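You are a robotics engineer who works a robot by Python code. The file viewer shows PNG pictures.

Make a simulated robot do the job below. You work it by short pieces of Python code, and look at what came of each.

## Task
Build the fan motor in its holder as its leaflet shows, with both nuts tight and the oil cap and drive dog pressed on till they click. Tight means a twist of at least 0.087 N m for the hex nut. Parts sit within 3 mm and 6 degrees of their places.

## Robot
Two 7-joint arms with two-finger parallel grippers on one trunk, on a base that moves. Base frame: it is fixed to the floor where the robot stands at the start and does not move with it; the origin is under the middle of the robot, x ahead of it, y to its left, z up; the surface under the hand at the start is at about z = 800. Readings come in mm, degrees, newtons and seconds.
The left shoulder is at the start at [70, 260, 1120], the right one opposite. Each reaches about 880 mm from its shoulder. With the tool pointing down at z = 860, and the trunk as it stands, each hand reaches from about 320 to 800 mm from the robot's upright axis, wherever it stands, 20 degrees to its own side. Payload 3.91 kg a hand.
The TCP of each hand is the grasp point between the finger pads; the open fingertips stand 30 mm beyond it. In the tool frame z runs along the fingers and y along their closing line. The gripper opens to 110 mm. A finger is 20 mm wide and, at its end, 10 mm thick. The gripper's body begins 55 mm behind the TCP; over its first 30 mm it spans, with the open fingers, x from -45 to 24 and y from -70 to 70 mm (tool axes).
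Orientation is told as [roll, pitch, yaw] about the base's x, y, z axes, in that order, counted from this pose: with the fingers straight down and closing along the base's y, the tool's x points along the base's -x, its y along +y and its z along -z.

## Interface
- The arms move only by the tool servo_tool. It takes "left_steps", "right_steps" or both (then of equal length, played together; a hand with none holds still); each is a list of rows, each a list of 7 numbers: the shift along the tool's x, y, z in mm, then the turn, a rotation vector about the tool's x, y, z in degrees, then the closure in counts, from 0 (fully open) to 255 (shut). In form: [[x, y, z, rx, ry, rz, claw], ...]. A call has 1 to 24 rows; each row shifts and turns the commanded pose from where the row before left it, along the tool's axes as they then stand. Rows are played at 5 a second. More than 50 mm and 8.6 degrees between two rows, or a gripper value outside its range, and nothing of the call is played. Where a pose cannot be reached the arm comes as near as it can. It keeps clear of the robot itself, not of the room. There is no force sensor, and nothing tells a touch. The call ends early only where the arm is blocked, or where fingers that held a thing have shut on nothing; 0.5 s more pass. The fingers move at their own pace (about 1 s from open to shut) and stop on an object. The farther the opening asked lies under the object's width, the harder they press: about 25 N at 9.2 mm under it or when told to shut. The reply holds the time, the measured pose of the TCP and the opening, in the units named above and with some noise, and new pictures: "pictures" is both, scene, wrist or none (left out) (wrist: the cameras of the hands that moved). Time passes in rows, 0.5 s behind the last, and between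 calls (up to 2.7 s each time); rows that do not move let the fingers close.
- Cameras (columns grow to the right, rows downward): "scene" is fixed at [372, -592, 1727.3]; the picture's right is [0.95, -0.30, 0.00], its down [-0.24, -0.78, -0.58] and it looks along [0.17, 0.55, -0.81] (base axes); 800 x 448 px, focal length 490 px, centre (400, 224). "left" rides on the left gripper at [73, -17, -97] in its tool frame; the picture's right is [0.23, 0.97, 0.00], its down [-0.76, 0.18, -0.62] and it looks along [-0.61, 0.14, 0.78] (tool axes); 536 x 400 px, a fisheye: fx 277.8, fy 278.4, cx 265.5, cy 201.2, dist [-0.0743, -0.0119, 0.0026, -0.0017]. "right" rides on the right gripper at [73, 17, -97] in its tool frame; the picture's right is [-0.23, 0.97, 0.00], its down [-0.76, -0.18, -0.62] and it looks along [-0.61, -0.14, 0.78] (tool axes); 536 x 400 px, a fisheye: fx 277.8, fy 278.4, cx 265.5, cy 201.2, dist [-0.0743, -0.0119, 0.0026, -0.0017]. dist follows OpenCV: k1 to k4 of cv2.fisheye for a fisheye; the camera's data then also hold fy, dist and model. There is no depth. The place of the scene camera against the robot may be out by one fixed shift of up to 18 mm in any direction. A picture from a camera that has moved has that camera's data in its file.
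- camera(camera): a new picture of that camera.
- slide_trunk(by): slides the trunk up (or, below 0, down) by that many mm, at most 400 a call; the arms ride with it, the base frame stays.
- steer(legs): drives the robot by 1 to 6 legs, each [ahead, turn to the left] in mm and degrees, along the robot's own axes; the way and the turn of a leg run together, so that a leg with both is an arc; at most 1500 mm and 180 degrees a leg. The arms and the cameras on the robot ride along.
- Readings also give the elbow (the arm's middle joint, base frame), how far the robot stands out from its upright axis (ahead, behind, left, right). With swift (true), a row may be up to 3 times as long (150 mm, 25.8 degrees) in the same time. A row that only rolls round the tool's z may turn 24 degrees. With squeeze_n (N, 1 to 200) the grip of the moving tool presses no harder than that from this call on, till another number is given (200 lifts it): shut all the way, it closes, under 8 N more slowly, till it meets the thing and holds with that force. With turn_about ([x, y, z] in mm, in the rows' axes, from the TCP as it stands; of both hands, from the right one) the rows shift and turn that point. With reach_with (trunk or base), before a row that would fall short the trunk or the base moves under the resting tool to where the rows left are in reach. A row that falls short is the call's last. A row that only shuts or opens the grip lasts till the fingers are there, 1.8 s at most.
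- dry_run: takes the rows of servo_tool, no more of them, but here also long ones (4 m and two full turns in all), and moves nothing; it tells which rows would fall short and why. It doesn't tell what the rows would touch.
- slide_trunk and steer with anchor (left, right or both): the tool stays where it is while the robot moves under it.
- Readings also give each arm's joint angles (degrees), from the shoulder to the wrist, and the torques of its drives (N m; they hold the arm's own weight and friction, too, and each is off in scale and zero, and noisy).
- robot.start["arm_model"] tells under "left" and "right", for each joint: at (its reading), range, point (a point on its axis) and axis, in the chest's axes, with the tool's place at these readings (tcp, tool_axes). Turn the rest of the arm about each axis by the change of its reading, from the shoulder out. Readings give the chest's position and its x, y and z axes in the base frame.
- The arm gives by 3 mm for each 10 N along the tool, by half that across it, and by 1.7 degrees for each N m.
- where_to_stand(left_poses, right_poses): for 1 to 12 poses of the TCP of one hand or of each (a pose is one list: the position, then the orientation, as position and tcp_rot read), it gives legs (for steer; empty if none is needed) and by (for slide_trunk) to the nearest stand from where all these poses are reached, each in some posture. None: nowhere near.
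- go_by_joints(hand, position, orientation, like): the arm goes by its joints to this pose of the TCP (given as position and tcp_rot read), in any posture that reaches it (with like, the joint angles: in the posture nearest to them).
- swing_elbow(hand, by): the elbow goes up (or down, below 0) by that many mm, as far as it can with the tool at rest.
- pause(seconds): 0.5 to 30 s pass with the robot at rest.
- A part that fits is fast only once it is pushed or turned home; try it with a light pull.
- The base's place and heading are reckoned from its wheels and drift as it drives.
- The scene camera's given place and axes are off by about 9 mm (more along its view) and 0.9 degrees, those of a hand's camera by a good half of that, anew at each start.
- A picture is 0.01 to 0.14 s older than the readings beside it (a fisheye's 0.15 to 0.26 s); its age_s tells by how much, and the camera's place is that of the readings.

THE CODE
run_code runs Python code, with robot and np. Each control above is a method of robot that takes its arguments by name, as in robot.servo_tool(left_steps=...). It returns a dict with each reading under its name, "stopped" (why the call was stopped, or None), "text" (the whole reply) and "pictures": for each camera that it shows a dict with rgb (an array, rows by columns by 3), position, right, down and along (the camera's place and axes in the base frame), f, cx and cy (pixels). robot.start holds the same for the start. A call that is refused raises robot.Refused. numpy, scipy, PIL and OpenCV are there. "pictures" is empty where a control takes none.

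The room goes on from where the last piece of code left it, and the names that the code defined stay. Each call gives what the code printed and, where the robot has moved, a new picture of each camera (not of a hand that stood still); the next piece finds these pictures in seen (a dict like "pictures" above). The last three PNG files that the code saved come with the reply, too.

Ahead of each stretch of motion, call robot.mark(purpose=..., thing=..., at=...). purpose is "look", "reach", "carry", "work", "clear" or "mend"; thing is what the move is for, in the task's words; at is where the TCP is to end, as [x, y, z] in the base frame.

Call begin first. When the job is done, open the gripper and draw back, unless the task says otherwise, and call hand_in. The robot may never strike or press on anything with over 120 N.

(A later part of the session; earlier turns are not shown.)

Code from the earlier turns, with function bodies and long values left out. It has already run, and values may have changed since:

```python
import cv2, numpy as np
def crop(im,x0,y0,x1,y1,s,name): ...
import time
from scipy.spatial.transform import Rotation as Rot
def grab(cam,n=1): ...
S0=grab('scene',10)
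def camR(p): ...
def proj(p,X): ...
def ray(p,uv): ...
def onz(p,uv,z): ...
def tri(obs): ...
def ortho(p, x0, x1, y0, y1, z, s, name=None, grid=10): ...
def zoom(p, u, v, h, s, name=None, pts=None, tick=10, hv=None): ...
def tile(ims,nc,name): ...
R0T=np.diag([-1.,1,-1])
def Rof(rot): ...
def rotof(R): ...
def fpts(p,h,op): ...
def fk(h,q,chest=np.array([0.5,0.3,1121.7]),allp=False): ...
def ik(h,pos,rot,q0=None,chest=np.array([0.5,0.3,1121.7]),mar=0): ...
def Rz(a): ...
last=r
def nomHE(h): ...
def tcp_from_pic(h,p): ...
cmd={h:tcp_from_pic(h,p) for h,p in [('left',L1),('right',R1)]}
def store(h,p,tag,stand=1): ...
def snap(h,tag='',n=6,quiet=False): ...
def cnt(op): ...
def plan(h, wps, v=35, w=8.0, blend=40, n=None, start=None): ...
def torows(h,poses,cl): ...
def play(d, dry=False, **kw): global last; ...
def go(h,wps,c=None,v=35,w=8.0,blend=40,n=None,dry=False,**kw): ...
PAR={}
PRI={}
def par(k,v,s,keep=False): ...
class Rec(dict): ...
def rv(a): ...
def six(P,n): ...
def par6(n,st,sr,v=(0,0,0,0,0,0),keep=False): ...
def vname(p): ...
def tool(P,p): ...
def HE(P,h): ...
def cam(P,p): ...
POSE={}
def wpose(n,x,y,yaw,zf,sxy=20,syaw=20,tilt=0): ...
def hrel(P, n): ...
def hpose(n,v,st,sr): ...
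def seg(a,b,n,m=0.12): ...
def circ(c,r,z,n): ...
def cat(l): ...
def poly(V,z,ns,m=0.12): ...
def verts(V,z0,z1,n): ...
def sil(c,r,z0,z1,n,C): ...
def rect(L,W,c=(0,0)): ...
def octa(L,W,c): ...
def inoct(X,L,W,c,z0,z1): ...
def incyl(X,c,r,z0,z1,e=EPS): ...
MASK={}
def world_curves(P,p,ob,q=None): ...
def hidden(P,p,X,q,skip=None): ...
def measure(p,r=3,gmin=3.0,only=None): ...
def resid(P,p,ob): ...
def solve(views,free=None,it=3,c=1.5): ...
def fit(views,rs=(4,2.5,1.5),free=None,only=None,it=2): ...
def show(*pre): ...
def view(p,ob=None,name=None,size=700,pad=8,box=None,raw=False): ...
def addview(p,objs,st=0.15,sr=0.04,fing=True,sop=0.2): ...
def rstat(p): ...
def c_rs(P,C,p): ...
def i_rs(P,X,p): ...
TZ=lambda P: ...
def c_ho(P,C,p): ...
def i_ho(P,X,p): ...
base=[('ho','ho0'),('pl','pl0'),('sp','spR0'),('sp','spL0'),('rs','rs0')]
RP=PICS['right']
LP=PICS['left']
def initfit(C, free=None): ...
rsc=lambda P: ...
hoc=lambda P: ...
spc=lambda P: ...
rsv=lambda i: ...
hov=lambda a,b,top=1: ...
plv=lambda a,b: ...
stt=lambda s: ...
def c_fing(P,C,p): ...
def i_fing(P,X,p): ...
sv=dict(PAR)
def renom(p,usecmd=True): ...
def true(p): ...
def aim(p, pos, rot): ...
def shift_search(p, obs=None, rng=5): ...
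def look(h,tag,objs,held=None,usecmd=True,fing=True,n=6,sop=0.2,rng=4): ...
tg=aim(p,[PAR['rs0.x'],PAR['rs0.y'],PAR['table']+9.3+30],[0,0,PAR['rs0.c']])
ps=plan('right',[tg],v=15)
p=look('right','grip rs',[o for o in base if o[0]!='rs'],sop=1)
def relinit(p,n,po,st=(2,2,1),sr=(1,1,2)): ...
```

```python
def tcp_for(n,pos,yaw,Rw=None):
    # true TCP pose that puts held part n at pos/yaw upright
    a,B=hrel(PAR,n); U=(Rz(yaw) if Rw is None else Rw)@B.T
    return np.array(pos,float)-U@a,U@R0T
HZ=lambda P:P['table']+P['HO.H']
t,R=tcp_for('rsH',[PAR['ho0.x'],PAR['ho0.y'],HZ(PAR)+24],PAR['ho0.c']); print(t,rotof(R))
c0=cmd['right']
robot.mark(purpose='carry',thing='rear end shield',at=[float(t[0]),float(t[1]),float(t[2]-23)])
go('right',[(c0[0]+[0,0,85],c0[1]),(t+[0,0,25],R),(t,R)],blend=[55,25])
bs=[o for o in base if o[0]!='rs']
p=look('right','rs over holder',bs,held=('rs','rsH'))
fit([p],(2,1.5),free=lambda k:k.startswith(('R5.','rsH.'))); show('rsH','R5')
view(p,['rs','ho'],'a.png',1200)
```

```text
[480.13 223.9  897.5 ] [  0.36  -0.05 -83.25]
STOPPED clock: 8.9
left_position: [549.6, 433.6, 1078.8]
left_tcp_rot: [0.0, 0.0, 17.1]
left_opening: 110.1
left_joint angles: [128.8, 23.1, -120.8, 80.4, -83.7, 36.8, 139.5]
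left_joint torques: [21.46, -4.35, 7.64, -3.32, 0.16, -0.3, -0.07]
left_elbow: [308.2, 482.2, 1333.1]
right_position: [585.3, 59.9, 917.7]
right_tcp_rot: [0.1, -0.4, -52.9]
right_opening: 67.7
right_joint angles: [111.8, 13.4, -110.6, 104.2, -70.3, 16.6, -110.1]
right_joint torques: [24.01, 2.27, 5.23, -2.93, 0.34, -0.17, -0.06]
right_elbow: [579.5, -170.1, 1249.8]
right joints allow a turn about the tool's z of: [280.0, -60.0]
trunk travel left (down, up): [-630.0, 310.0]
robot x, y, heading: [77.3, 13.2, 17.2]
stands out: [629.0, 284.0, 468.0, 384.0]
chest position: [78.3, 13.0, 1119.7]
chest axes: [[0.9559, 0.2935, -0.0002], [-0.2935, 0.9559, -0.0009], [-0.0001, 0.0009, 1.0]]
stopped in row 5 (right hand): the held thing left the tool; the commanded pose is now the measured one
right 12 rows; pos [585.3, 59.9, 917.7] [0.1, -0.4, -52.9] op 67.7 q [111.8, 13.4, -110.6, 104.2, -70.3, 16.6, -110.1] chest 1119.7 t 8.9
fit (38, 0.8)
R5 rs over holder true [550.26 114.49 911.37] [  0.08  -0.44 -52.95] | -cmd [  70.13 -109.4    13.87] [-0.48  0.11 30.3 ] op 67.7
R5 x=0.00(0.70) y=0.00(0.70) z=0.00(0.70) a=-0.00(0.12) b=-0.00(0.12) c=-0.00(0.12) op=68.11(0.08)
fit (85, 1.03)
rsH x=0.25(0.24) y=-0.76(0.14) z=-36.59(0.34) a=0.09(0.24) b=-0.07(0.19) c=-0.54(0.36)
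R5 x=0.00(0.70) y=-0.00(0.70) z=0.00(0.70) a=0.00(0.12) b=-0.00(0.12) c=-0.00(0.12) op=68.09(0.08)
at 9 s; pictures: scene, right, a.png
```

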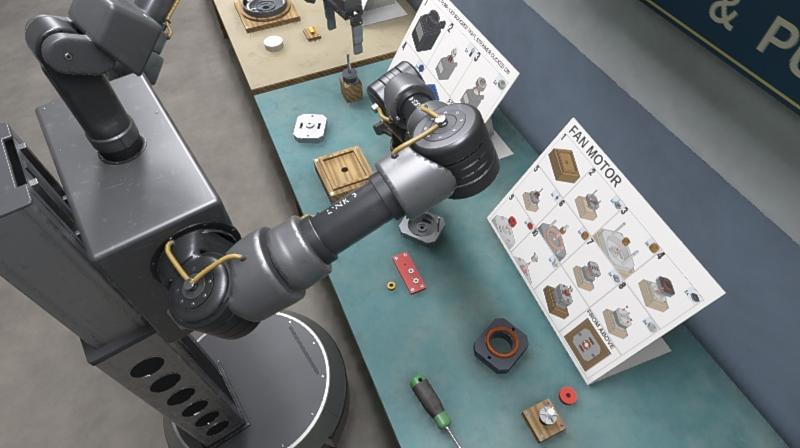

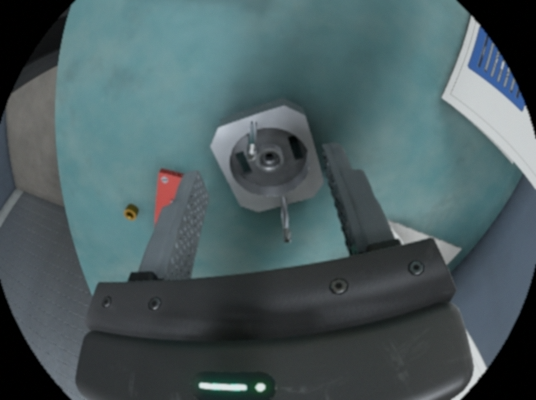

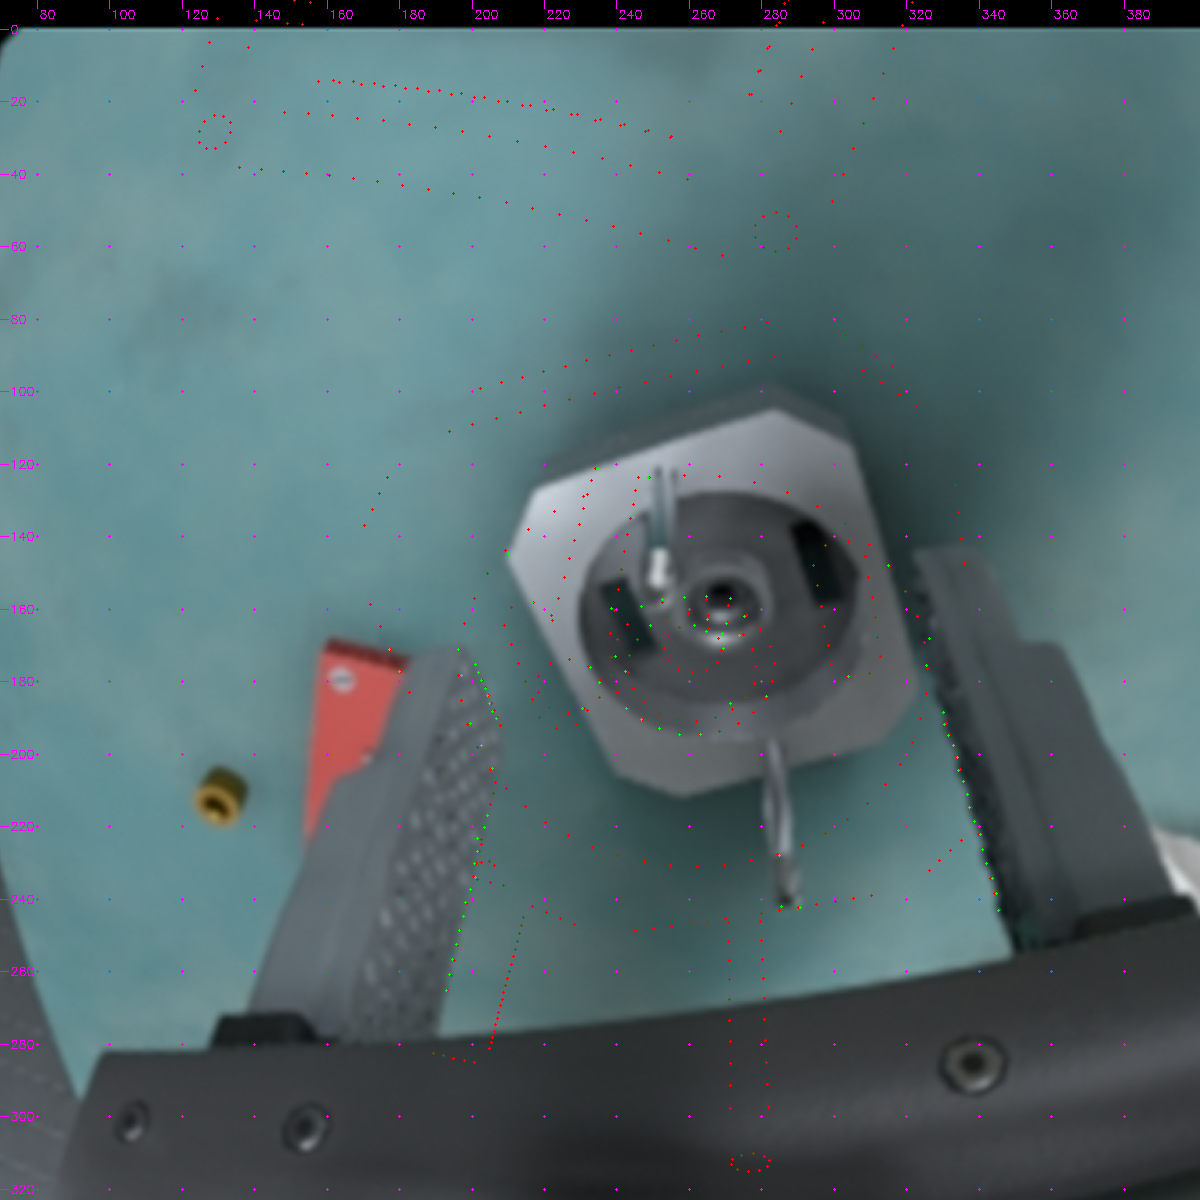

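```python
def resync(h,p):
    renom(p,False); cmd[h]=(p['t'].copy(),p['R'].copy()); p['cmd']=cmd[h]
p=RP[5]; resync('right',p)
wpose('rs1',PAR['rs0.x'],PAR['rs0.y'],PAR['rs0.c'],TZ)
addview(p,bs+[('rs','rs1')],0.7,0.12)
fit([p],(3,2),free=lambda k:k.startswith('R5.'),only=['pl0','spR0','tool'])
d=shift_search(p,[('rs','rs1')],10); print(d); PAR['rs1.x']+=d[0]; PAR['rs1.y']+=d[1]
fit([p],(3,2,1.5),free=lambda k:k.startswith(('R5.','rs1.')))
fit([RP[4]],(3,2,1.5),free=lambda k:k.startswith(('R4.','rsH.')))
fit(RP+LP,(1.5,))
show('rs0','rs1','rsH','R3','R4','R5','table','heright','RS')
for q in RP[2:]: print(q['rd']['right_joint torques'],q['rd']['right_joint angles'],q['rd']['chest position'],q['rd']['right_position'],tcp_from_pic('right',q)[0],q['cmd'][0])
S2=grab('scene',4)
tile([view(p,['rs','pl']),view(RP[4],box=(180,205,40),raw=True),view(RP[4],box=(345,170,40),raw=True),zoom(S2,422,225,35,10)],2,'a.png')
```

```text
fit (65, 1.0)
[-5.5  3.5  0. ]
fit (284, 0.76)
fit (322, 0.58)
fit (2932, 0.51)
rs0 x=611.22(0.42) y=23.22(0.40) c=-46.19(0.09)
rs1 x=605.38(0.55) y=26.68(0.50) c=-46.49(0.16)
rsH x=-0.32(0.27) y=-0.60(0.20) z=-36.62(0.41) a=-0.15(0.08) b=0.09(0.09) c=0.00(0.09)
R3 x=-0.06(0.37) y=1.01(0.34) z=1.74(0.37) a=-0.13(0.07) b=0.18(0.07) c=-0.03(0.07) op=99.84(0.11)
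R4 x=0.16(0.42) y=0.50(0.45) z=-0.30(0.51) a=0.02(0.10) b=-0.05(0.11) c=-0.03(0.10) op=79.82(0.14)
R5 x=0.05(0.53) y=-0.30(0.46) z=-0.80(0.38) a=0.05(0.09) b=0.11(0.08) c=0.03(0.11) op=68.06(0.10)
table =798.39(0.62)
heright x=4.83(0.29) y=2.99(0.25) z=-0.95(0.37) a=0.15(0.08) b=0.25(0.12) c=-0.32(0.07)
RS L=91.80(0.21) W=80.12(0.19) c=13.03(0.08) H=18.33(0.19) r=33.46(0.08) fl=3.11(0.22) br=12.00(0.07) bz=11.56(0.23) cr=9.38(0.08) cz=6.07(0.25) hr=4.28(0.07) sl=23.54(0.14) sw=7.77(0.07) sy=24.06(0.07) sx=38.09(0.11) sr=2.59(0.03) sz=70.93(0.26)
[23.44, 0.6, 5.34, -2.81, 0.47, -0.28, -0.03] [118.9, 20.9, -111.9, 109.1, -70.7, 21.7, -131.2] [77.8, 12.9, 1120.2] [594.6, 9.2, 964.6] [596.12  10.35 964.89] [595.  10. 965.]
[25.35, 0.76, 5.64, -1.75, 0.54, -0.3, -0.08] [106.8, 18.4, -115.3, 102.7, -67.0, 11.5, -123.5] [77.9, 12.7, 1120.2] [614.9, 21.2, 866.0] [614.07  22.09 867.65] [614.   22.6 868. ]
[25.17, 0.56, 5.43, -1.63, 0.3, -0.29, 0.02] [103.4, 18.0, -116.4, 102.6, -65.5, 7.5, -123.3] [77.8, 12.9, 1120.2] [610.8, 22.0, 834.4] [611.43  21.97 835.35] [610.89  22.83 836.89]
[24.01, 2.27, 5.23, -2.93, 0.34, -0.17, -0.06] [111.8, 13.4, -110.6, 104.2, -70.3, 16.6, -110.1] [78.3, 13.0, 1119.7] [585.3, 59.9, 917.7] [585.35  59.68 918.91] [585.32  59.79 918.3 ]
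at 9 s; pictures: a.png
```

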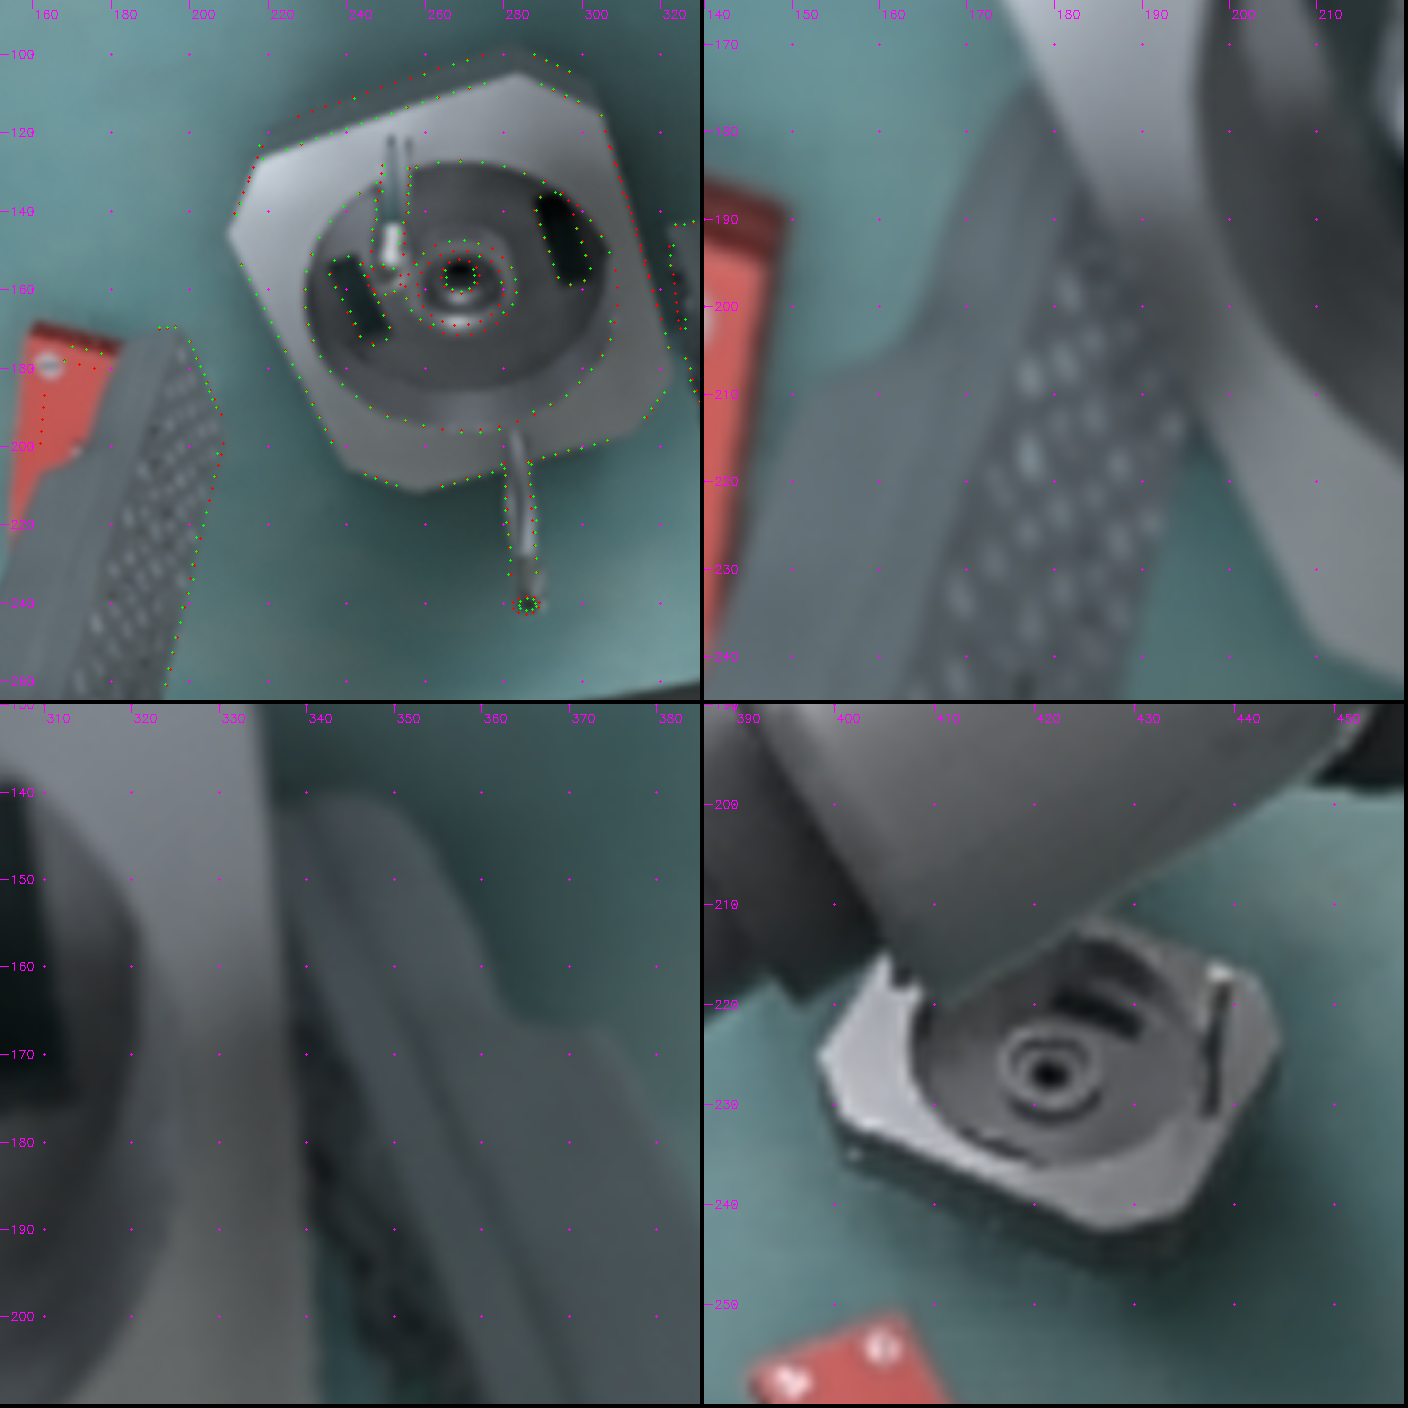

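```python
for k,v in [('RS.L',92),('RS.W',80),('RS.sx',38)]: par(k,v,0.15,keep=True)
print(solve(RP+LP,it=2))
tg=np.array([PAR['rs1.x'],PAR['rs1.y'],PAR['table']+7+30]); Rt=Rof([0,0,PAR['rs1.c']]); print(tg)
robot.mark(purpose='mend',thing='rear end shield',at=tg.tolist())
ps=plan('right',[(tg+[0,0,45],Rt),(tg,Rt)],v=18,blend=20)
play({'right':(ps,cnt(98))})
p=look('right','regrip rs',bs+[('rs','rs1')])
print(true(p)[0]-tg)
```

```text
(2932, 0.51)
[605.4   26.65 835.34]
right 8 rows; pos [607.1, 25.6, 835.5] [0.3, 0.2, -46.8] op 98.2 q [103.4, 17.4, -116.2, 102.8, -65.4, 7.7, -122.1] chest 1119.4 t 10.9
fit (304, 0.81)
R6 regrip rs true [600.88  30.95 837.  ] [ -0.04   0.25 -47.27] | -cmd [-4.52  4.3   1.67] [ 0.16  0.2  -0.79] op 98.2
R6 x=-5.26(0.04) y=4.65(0.05) z=1.35(0.08) a=-0.14(0.05) b=0.23(0.05) c=-0.54(0.06) op=97.89(0.08)
[-4.52  4.3   1.67]
at 11 s; pictures: scene, right
```

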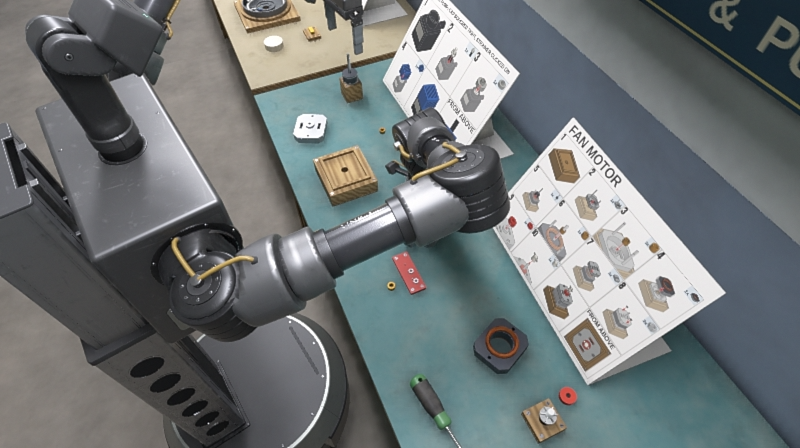

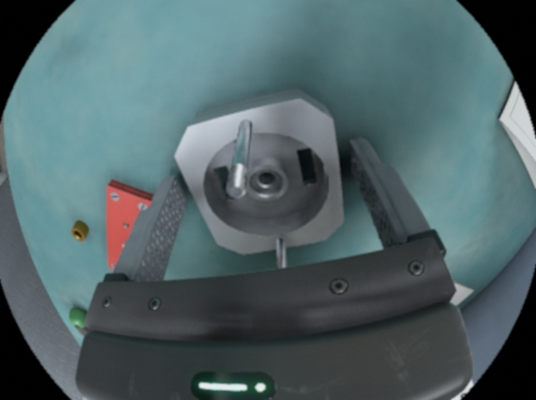

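```python
RP[5]['objs']=[]; RP[5]['M']={}
p=RP[6]; addview(p,bs+[('rs','rs1')],0.7,0.12)
for k in 'xyc': PAR['rs1.'+k]=PAR['rs0.'+k]
d=shift_search(p,[('rs','rs1')],4); print(d); PAR['R6.x']-=d[0]; PAR['R6.y']-=d[1]
fit([p],(3,2,1.5),free=lambda k:k.startswith(('R6.','rs1.')))
show('rs0','rs1','R6'); print(true(p)[0],rotof(true(p)[1]),p['cmd'][0])
tile([view(p,['rs','pl','spR0']),zoom(S0,422,225,35,10),zoom(S2,422,225,35,10)],2,'a.png')
print(last['text'])
```

```text
[-0.5 -0.5  0. ]
fit (352, 0.58)
rs0 x=611.25(0.39) y=23.19(0.38) c=-46.19(0.09)
rs1 x=611.57(0.21) y=22.71(0.18) c=-46.04(0.12)
R6 x=0.60(0.22) y=0.69(0.19) z=1.53(0.08) a=-0.05(0.05) b=0.02(0.06) c=-0.02(0.09) op=97.89(0.08)
[606.74  26.98 837.18] [  0.18   0.17 -46.75] [605.4   26.65 835.34]
clock: 10.9
left_position: [550.1, 433.6, 1077.5]
left_tcp_rot: [0.0, 0.0, 17.1]
left_opening: 110.1
left_joint angles: [128.8, 23.1, -120.8, 80.4, -83.7, 36.8, 139.5]
left_joint torques: [21.26, -4.75, 7.43, -3.43, 0.04, -0.31, -0.05]
left_elbow: [308.2, 482.2, 1333.1]
right_position: [607.1, 25.6, 835.5]
right_tcp_rot: [0.3, 0.2, -46.8]
right_opening: 98.2
right_joint angles: [103.4, 17.4, -116.2, 102.8, -65.4, 7.7, -122.1]
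right_joint torques: [25.2, 1.18, 5.5, -1.67, 0.49, -0.29, -0.06]
right_elbow: [592.1, -192.7, 1195.6]
right joints allow a turn about the tool's z of: [290.0, -50.0]
trunk travel left (down, up): [-630.0, 310.0]
robot x, y, heading: [77.3, 13.2, 17.2]
stands out: [629.0, 284.0, 468.0, 417.0]
chest position: [78.9, 11.8, 1119.4]
chest axes: [[0.956, 0.2935, -0.0002], [-0.2935, 0.956, -0.0001], [0.0001, 0.0002, 1.0]]
at 11 s; pictures: a.png
```

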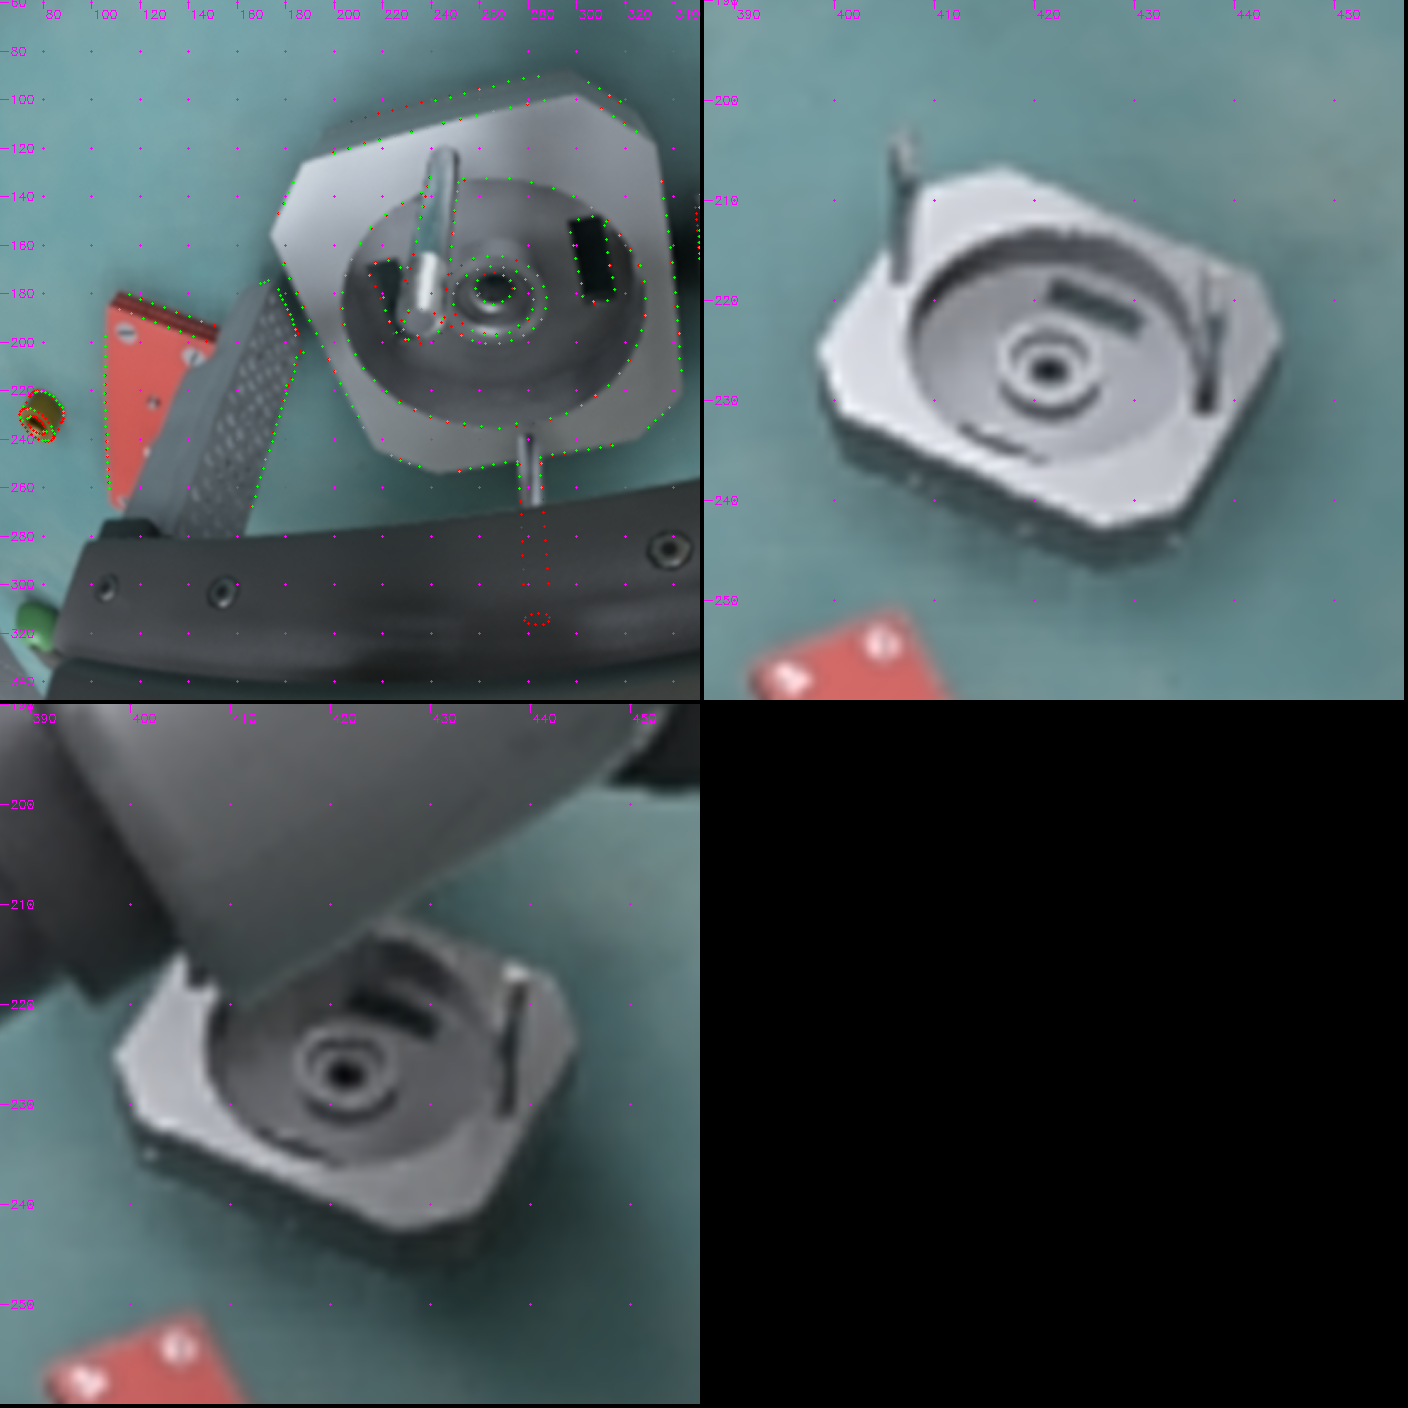

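```python
q=grab('right',3); print(q['position'],RP[6]['position'],q['age_s'],np.abs(q['rgb'].astype(int)-RP[6]['rgb']).mean(),np.abs(q['rgb'].astype(int)-RP[6]['rgb']).max())
tg=np.array([611.0,23.0,835.0]); Rt=Rof([0,0,-46.1])
robot.mark(purpose='mend',thing='rear end shield',at=tg.tolist())
play({'right':([(tg,Rt),(tg,Rt)],[cnt(96),255])})
print(last['right_joint torques'])
p=look('right','regrip rs2',bs+[('rs','rs1')],sop=1)
```

```text
[568.2  91.  933.4] [568.2  91.  933.4] 0.22 2.359807213930348 7
right 2 rows; pos [612.1, 21.9, 835.5] [0.1, 0.3, -46.3] op 79.5 q [103.5, 18.0, -116.6, 102.2, -65.3, 8.0, -123.7] chest 1119.4 t 12.0
[25.6, 0.59, 5.32, -1.7, 0.34, -0.2, -0.08]
fit (314, 0.86)
R7 regrip rs2 true [611.34  23.94 835.18] [ -0.07   0.21 -45.91] | -cmd [0.34 0.94 0.18] [0.1  0.2  0.19] op 79.5
R7 x=-0.05(0.03) y=1.49(0.04) z=-0.12(0.08) a=-0.15(0.05) b=0.07(0.05) c=0.38(0.03) op=79.56(0.11)
at 12 s; pictures: scene, right
```

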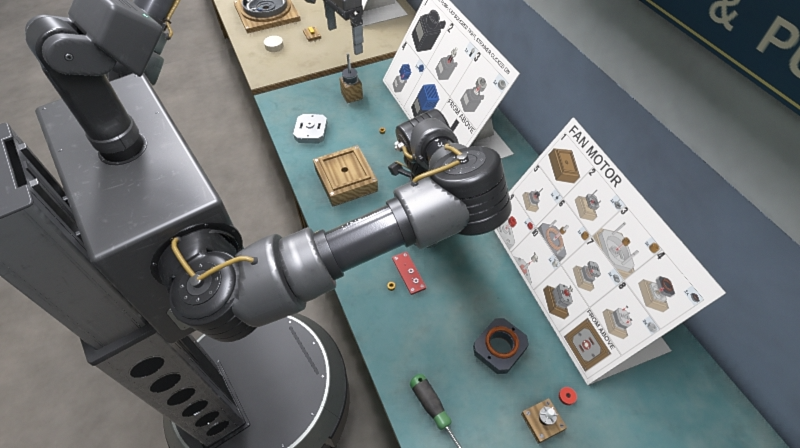

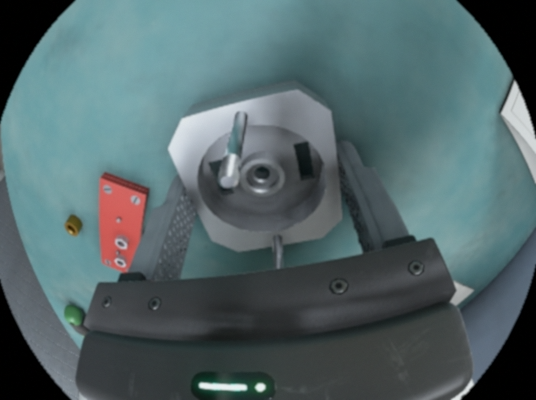

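```python
_play=play
def play(d,dry=False,**kw):
    r=_play(d,dry,**kw)
    if r is not None and r['stopped']:
        for h in d:
            p=snap(h,'stopped',2,quiet=True); p['objs']=[]; p['M']={}; resync(h,p)
        raise RuntimeError('stopped: '+str(r['stopped']))
    return r
def go(h,wps,c=None,v=35,w=8.0,blend=40,n=None,dry=False,rest=1,**kw):
    ps=plan(h,wps,v,w,blend,n)
    return play({h:(ps+[ps[-1]]*rest,c)},dry=dry,**kw)
relinit(RP[7],'rsH2','rs1')
c0=cmd['right']
robot.mark(purpose='carry',thing='rear end shield',at=[480,225,875])
go('right',[(c0[0]+[0,0,25],c0[1])],v=12)
print(last['right_joint torques'])
p=look('right','lift rs',bs,held=('rs','rsH2'),sop=1)
fit([p],(2,1.5),free=lambda k:k.startswith((vname(p)+'.','rsH2.'))); show('rsH2'); print([PRI['rsH2.'+k][0] for k in 'xyzabc'])
```

```text
right 6 rows; pos [611.0, 23.8, 860.5] [0.1, 0.3, -46.2] op 79.5 q [106.1, 18.3, -115.2, 103.1, -66.9, 10.4, -123.1] chest 1119.4 t 13.5
[26.71, 0.58, 6.06, -2.49, 0.39, -0.14, -0.08]
fit (104, 0.46)
R8 lift rs true [612.13  23.62 860.21] [  0.14   0.2  -46.3 ] | -cmd [1.13 0.62 0.21] [ 0.24  0.04 -0.2 ] op 79.5
R8 x=0.64(0.27) y=0.22(0.30) z=-0.39(0.46) a=-0.00(0.10) b=-0.09(0.11) c=-0.11(0.09) op=79.54(0.10)
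fit (318, 0.69)
rsH2 x=1.21(0.06) y=-0.62(0.04) z=-36.87(0.09) a=-0.06(0.09) b=-0.10(0.06) c=0.21(0.09)
[1.178817852457176, -0.6425652107273563, -36.83358180096564, 0.07480409184146689, -0.21296254795755745, -0.1367718793239816]
at 14 s; pictures: scene, right
```

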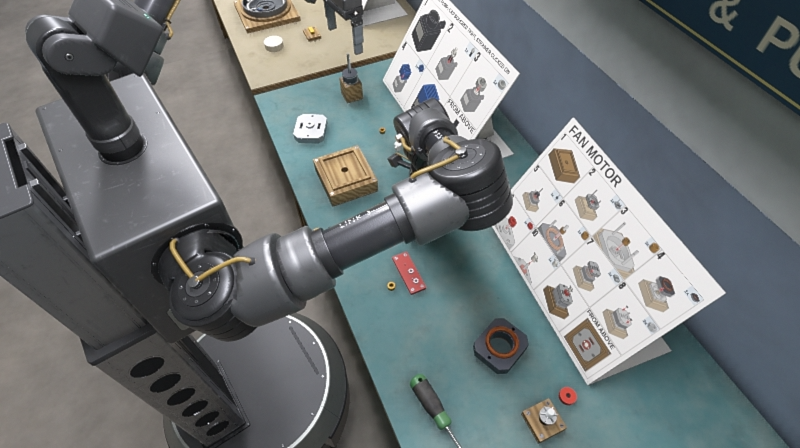

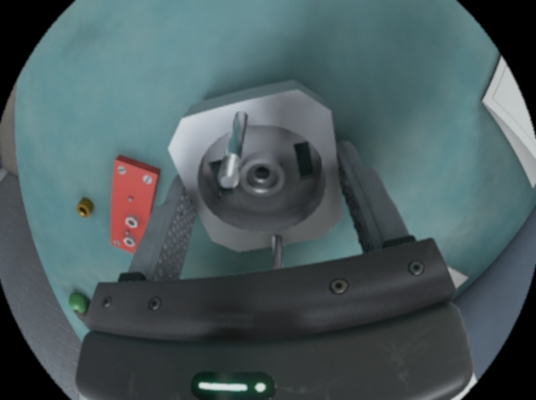

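```python
RP[7]['objs']=[o if o[0]!='rs' else ('rs','rsH2') for o in RP[7]['objs']]
RP[6]['objs']=[o if o[0]!='rs' else ('rs','rs1') for o in RP[6]['objs']]
t,R=tcp_for('rsH2',[PAR['ho0.x'],PAR['ho0.y'],HZ(PAR)+22],PAR['ho0.c']); print(t,rotof(R))
c0=cmd['right']
robot.mark(purpose='carry',thing='rear end shield',at=[float(t[0]),float(t[1]),float(t[2]-21)])
go('right',[(c0[0]+[-10,15,58],c0[1]),(t+[0,0,22],R),(t,R)],blend=[50,25],v=30)
print(last['right_joint torques'])
p=look('right','rs over holder',bs,held=('rs','rsH2'),sop=1)
fit([p],(2,1.5),free=lambda k:k.startswith((vname(p)+'.','rsH2.'))); show('rsH2',vname(p))
view(p,['rs','ho'],'a.png',1200)
```

```text
[480.22 225.29 896.13] [  0.06   0.1  -83.59]
right 13 rows; pos [481.0, 224.6, 896.0] [0.1, 0.3, -83.9] op 79.5 q [107.9, -13.2, -105.7, 88.2, -70.4, 17.8, -67.0] chest 1119.7 t 16.5
[23.29, 4.48, 6.01, -2.56, 0.33, -0.25, 0.0]
fit (137, 1.06)
R9 rs over holder true [482.39 225.89 895.95] [  0.16   0.09 -83.64] | -cmd [ 2.18  0.6  -0.19] [-0.   -0.1  -0.05] op 79.5
R9 x=1.07(0.16) y=0.75(0.13) z=-0.24(0.18) a=-0.15(0.10) b=-0.06(0.11) c=0.25(0.07) op=79.82(0.11)
fit (340, 0.95)
rsH2 x=1.29(0.07) y=-0.63(0.04) z=-37.03(0.09) a=-0.19(0.08) b=-0.05(0.06) c=0.72(0.09)
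R9 x=1.07(0.16) y=0.72(0.13) z=-0.25(0.18) a=-0.15(0.10) b=-0.06(0.11) c=0.27(0.07) op=79.81(0.11)
at 17 s; pictures: scene, right, a.png
```

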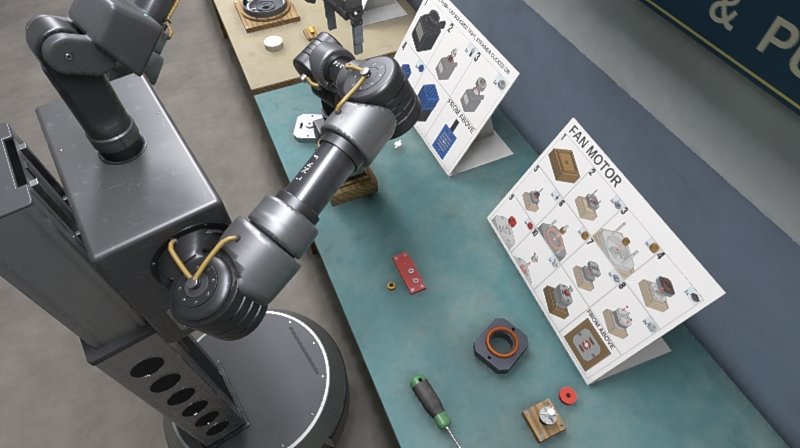

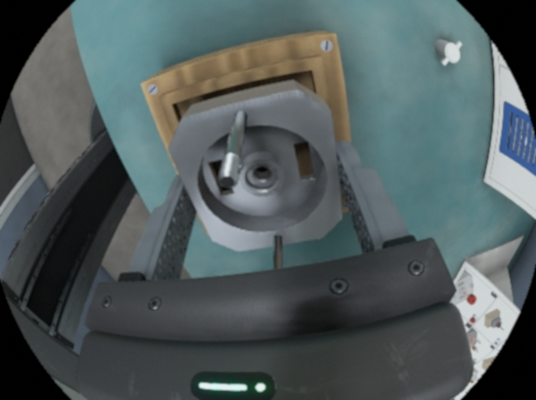

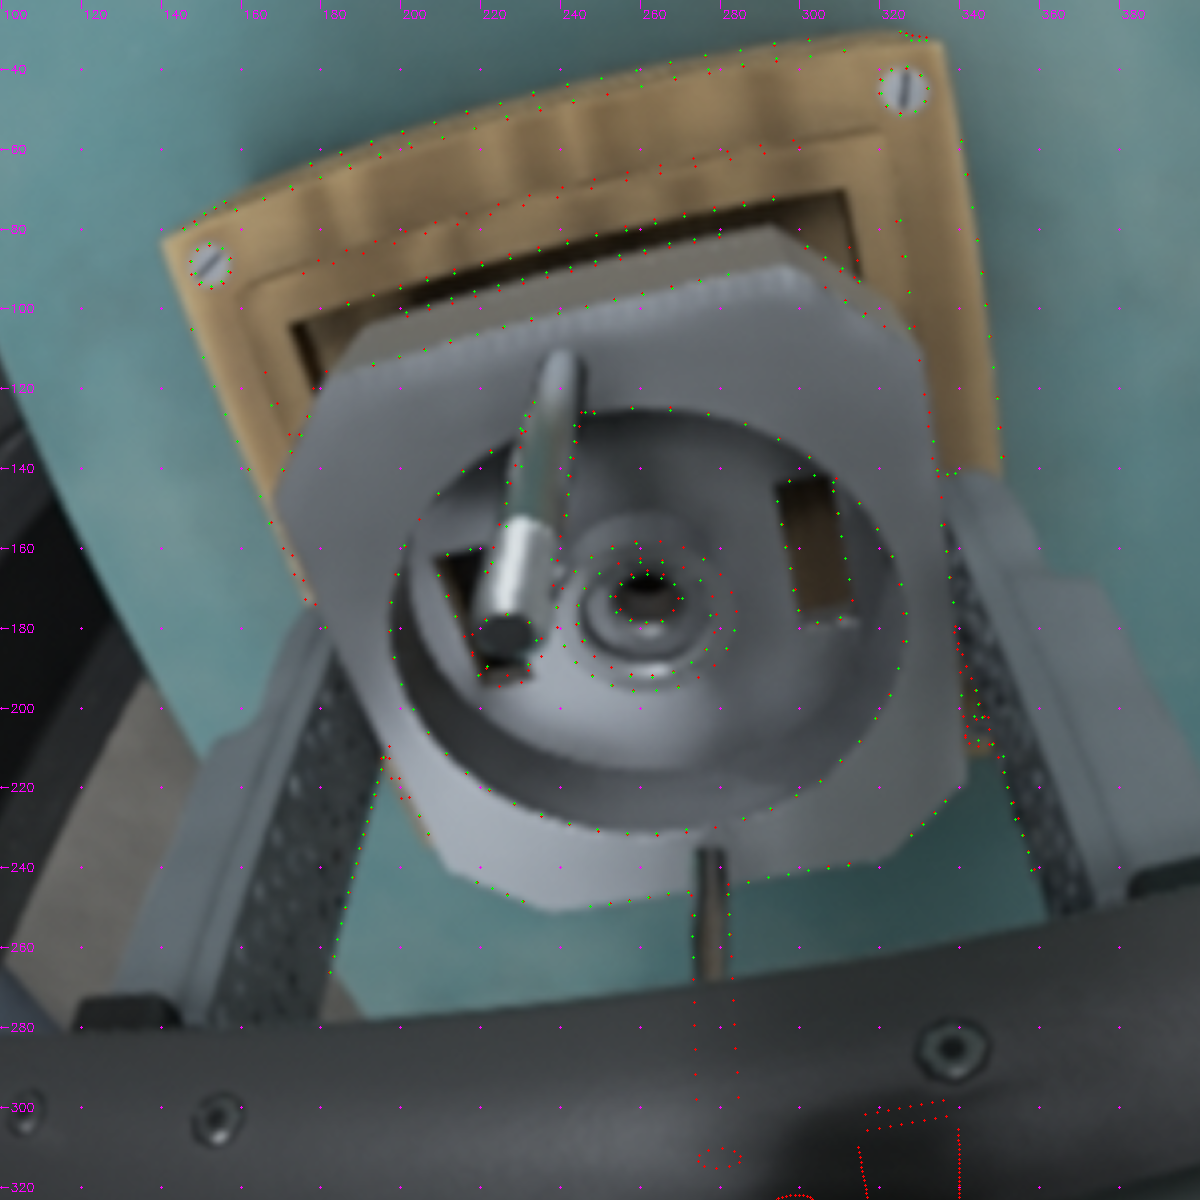

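```python
def ALL(): return [p for p in RP+LP if p.get('objs')]
def newheld(p,old,new,st=(1,0.3,1),sr=(1,3,1)):
    hpose(new,[PAR[old+'.'+k] for k in 'xyzabc'],st,sr)
    p['objs']=[(o[0],new) if o[1]==old else o for o in p['objs']]
newheld(RP[9],'rsH2','rsH3')
t=time.time(); fit(ALL(),(2,1.5)); print(time.time()-t)
show('heright','fright','cxright','cyright','kright','table','ho0','HO','RS','rsH','rsH2','rsH3',*['R%d'%i for i in (2,3,4,6,7,8,9)])
def where(p,n):
    t,R=POSE[n](PAR,p); return t,Rot.from_matrix(R).as_euler('XYZ',degrees=True)
print(where(RP[9],'rsH3'))
rstat(RP[9]); rstat(RP[8])
view(RP[9],['rs','ho'],'a.png',1200)
```

```text
fit (3998, 0.54)
6.501350402832031
heright x=5.33(0.26) y=2.85(0.21) z=-1.25(0.33) a=0.09(0.08) b=0.15(0.11) c=-0.40(0.07)
fright =0.10(0.11)
cxright =0.23(0.41)
cyright =-0.06(0.41)
kright =-0.05(0.08)
table =797.75(0.43)
ho0 x=479.21(0.38) y=223.87(0.35) c=-83.47(0.08)
HO L=132.67(0.24) W=120.14(0.23) H=39.12(0.23) l=93.77(0.25) w=80.73(0.29) h=46.72(0.29) t=6.93(0.13) hr=8.15(0.10) sx=59.23(0.12) sy=52.99(0.12) sr=3.55(0.05)
RS L=91.79(0.10) W=80.04(0.09) c=13.01(0.05) H=19.01(0.15) r=33.44(0.04) fl=3.79(0.17) br=12.03(0.04) bz=12.30(0.16) cr=9.30(0.05) cz=6.97(0.18) hr=4.21(0.04) sl=23.55(0.10) sw=7.81(0.05) sy=24.00(0.04) sx=38.06(0.07) sr=2.66(0.02) sz=71.48(0.22)
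rsH x=-0.54(0.22) y=-0.55(0.17) z=-36.94(0.32) a=-0.07(0.08) b=0.01(0.09) c=0.20(0.09)
rsH2 x=1.05(0.21) y=-0.58(0.16) z=-37.20(0.32) a=-0.07(0.07) b=-0.17(0.08) c=0.50(0.08)
rsH3 x=0.96(0.22) y=-0.57(0.16) z=-37.21(0.33) a=0.01(0.09) b=-0.06(0.10) c=0.96(0.10)
R2 x=-1.11(0.34) y=-0.82(0.34) z=0.04(0.33) a=-0.19(0.09) b=0.10(0.09) c=0.48(0.07) op=109.92(0.11)
R3 x=-0.49(0.28) y=0.53(0.29) z=1.39(0.30) a=-0.11(0.07) b=0.14(0.07) c=-0.03(0.07) op=99.96(0.10)
R4 x=-0.08(0.35) y=0.35(0.41) z=-0.45(0.48) a=0.05(0.10) b=-0.05(0.11) c=-0.00(0.10) op=79.96(0.14)
R6 x=0.34(0.33) y=0.50(0.32) z=1.23(0.31) a=-0.05(0.07) b=0.07(0.07) c=-0.00(0.10) op=97.99(0.11)
R7 x=0.65(0.35) y=0.14(0.40) z=-0.19(0.48) a=0.00(0.10) b=-0.03(0.11) c=0.00(0.10) op=79.69(0.13)
R8 x=0.22(0.36) y=0.02(0.38) z=-0.51(0.49) a=0.05(0.10) b=-0.09(0.11) c=-0.06(0.10) op=79.67(0.12)
R9 x=0.64(0.39) y=0.27(0.40) z=-0.57(0.38) a=-0.05(0.10) b=-0.03(0.11) c=0.21(0.08) op=79.96(0.13)
(array([481.58, 224.53, 858.4 ]), array([  0.14,  -0.14, -82.72]))
R9 ('ho', 'ho0') top:38 -0.07/0.17 bot:16 -0.15/0.20 ver:9 0.08/0.46 rim:16 0.09/0.12 out:7 -0.74/1.31 scr:22 0.02/0.19
R9 ('fing', 'tool') farm:16 -0.19/0.19 farp:12 -0.50/0.54 endp:2 0.53/0.53
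R9 ('rs', 'rsH3') top:50 -0.05/0.17 bot:18 -0.56/0.56 rec:44 0.22/0.25 boss:16 0.17/0.17 cb:16 -0.11/0.42 hole:11 -0.16/0.61 slot:23 -0.07/0.21 stud:26 -0.12/0.50 stop:4 0.10/0.58
R8 ('pl', 'pl0') top:32 -0.00/0.12 bot:8 -0.03/0.07
R8 ('sp', 'spR0') top:15 0.12/0.16 hole:6 0.07/0.10 bot:11 0.08/0.08
R8 ('fing', 'tool') farm:16 0.07/0.17 farp:13 0.01/0.19 endp:2 0.16/0.16
R8 ('rs', 'rsH2') top:63 0.11/0.20 bot:17 -0.41/0.41 rec:44 -0.10/0.23 boss:21 -0.04/0.15 cb:14 0.52/0.52 hole:12 0.22/0.25 slot:24 -0.06/0.16 stud:23 -0.04/0.41 stop:4 0.05/0.20
at 17 s; pictures: a.png
```

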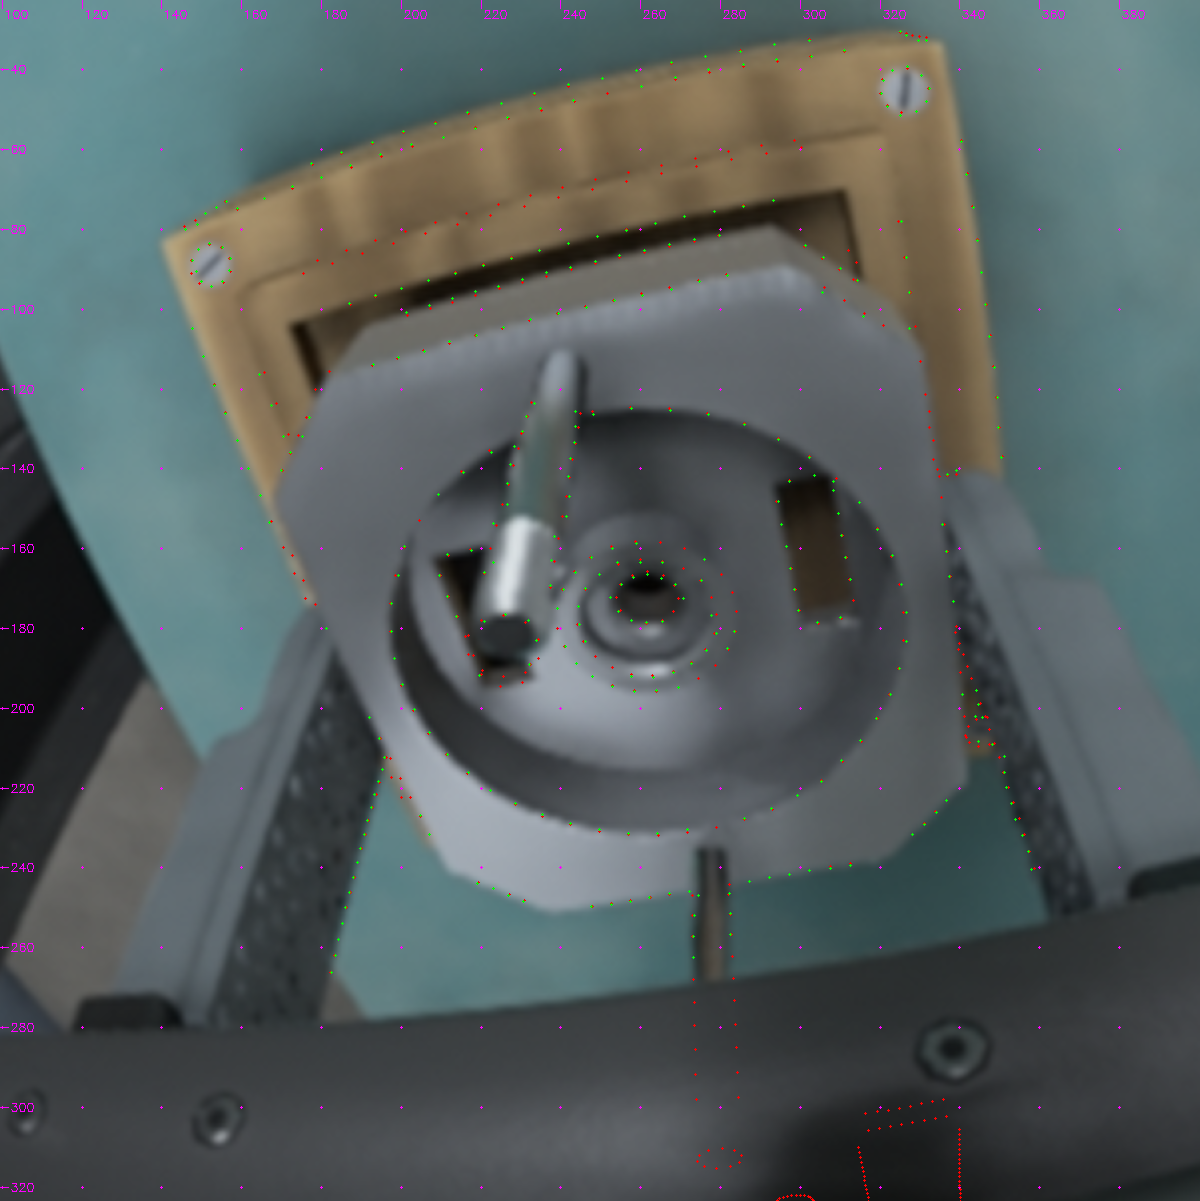

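```python
def hpos(dz,off=(0,0)): return np.array([PAR['ho0.x']+off[0],PAR['ho0.y']+off[1],HZ(PAR)+dz])
p=RP[9]
tg=aim(p,*tcp_for('rsH3',hpos(10),PAR['ho0.c'])); print(tg[0],rotof(tg[1]))
go('right',[tg],v=8)
p=look('right','rs over rim',bs,held=('rs','rsH3'),sop=1); newheld(p,'rsH3','rsH4')
fit([p],(2,1.5),free=lambda k:k.startswith((vname(p)+'.','rsH4.'))); show('rsH4',vname(p))
w=where(p,'rsH4'); print(w[0]-hpos(0),w[1]-[0,0,PAR['ho0.c']]); print(last['right_joint torques'])
view(p,['rs','ho'],'a.png',1200)
```

```text
[477.95 224.72 884.6 ] [ -0.1   -0.02 -84.34]
right 4 rows; pos [477.8, 224.4, 885.0] [0.1, 0.2, -84.3] op 79.5 q [106.7, -13.4, -106.2, 88.5, -70.0, 16.5, -66.0] chest 1119.7 t 17.5
fit (141, 0.52)
R10 rs over rim true [479.5  225.01 885.46] [  0.14   0.09 -84.55] | -cmd [1.55 0.3  0.86] [ 0.13 -0.23 -0.2 ] op 79.5
R10 x=1.53(0.14) y=0.31(0.09) z=0.47(0.14) a=-0.06(0.09) b=-0.07(0.11) c=-0.19(0.06) op=80.06(0.12)
fit (368, 0.67)
rsH4 x=0.94(0.07) y=-0.55(0.04) z=-37.19(0.09) a=0.09(0.08) b=-0.05(0.07) c=1.05(0.09)
R10 x=1.56(0.14) y=0.30(0.09) z=0.44(0.15) a=-0.04(0.09) b=-0.05(0.11) c=-0.18(0.06) op=80.05(0.12)
[-0.07  0.21 11.35] [ 0.08 -0.2  -0.02]
[23.32, 4.78, 5.63, -2.96, 0.51, -0.33, -0.07]
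at 18 s; pictures: scene, right, a.png
```

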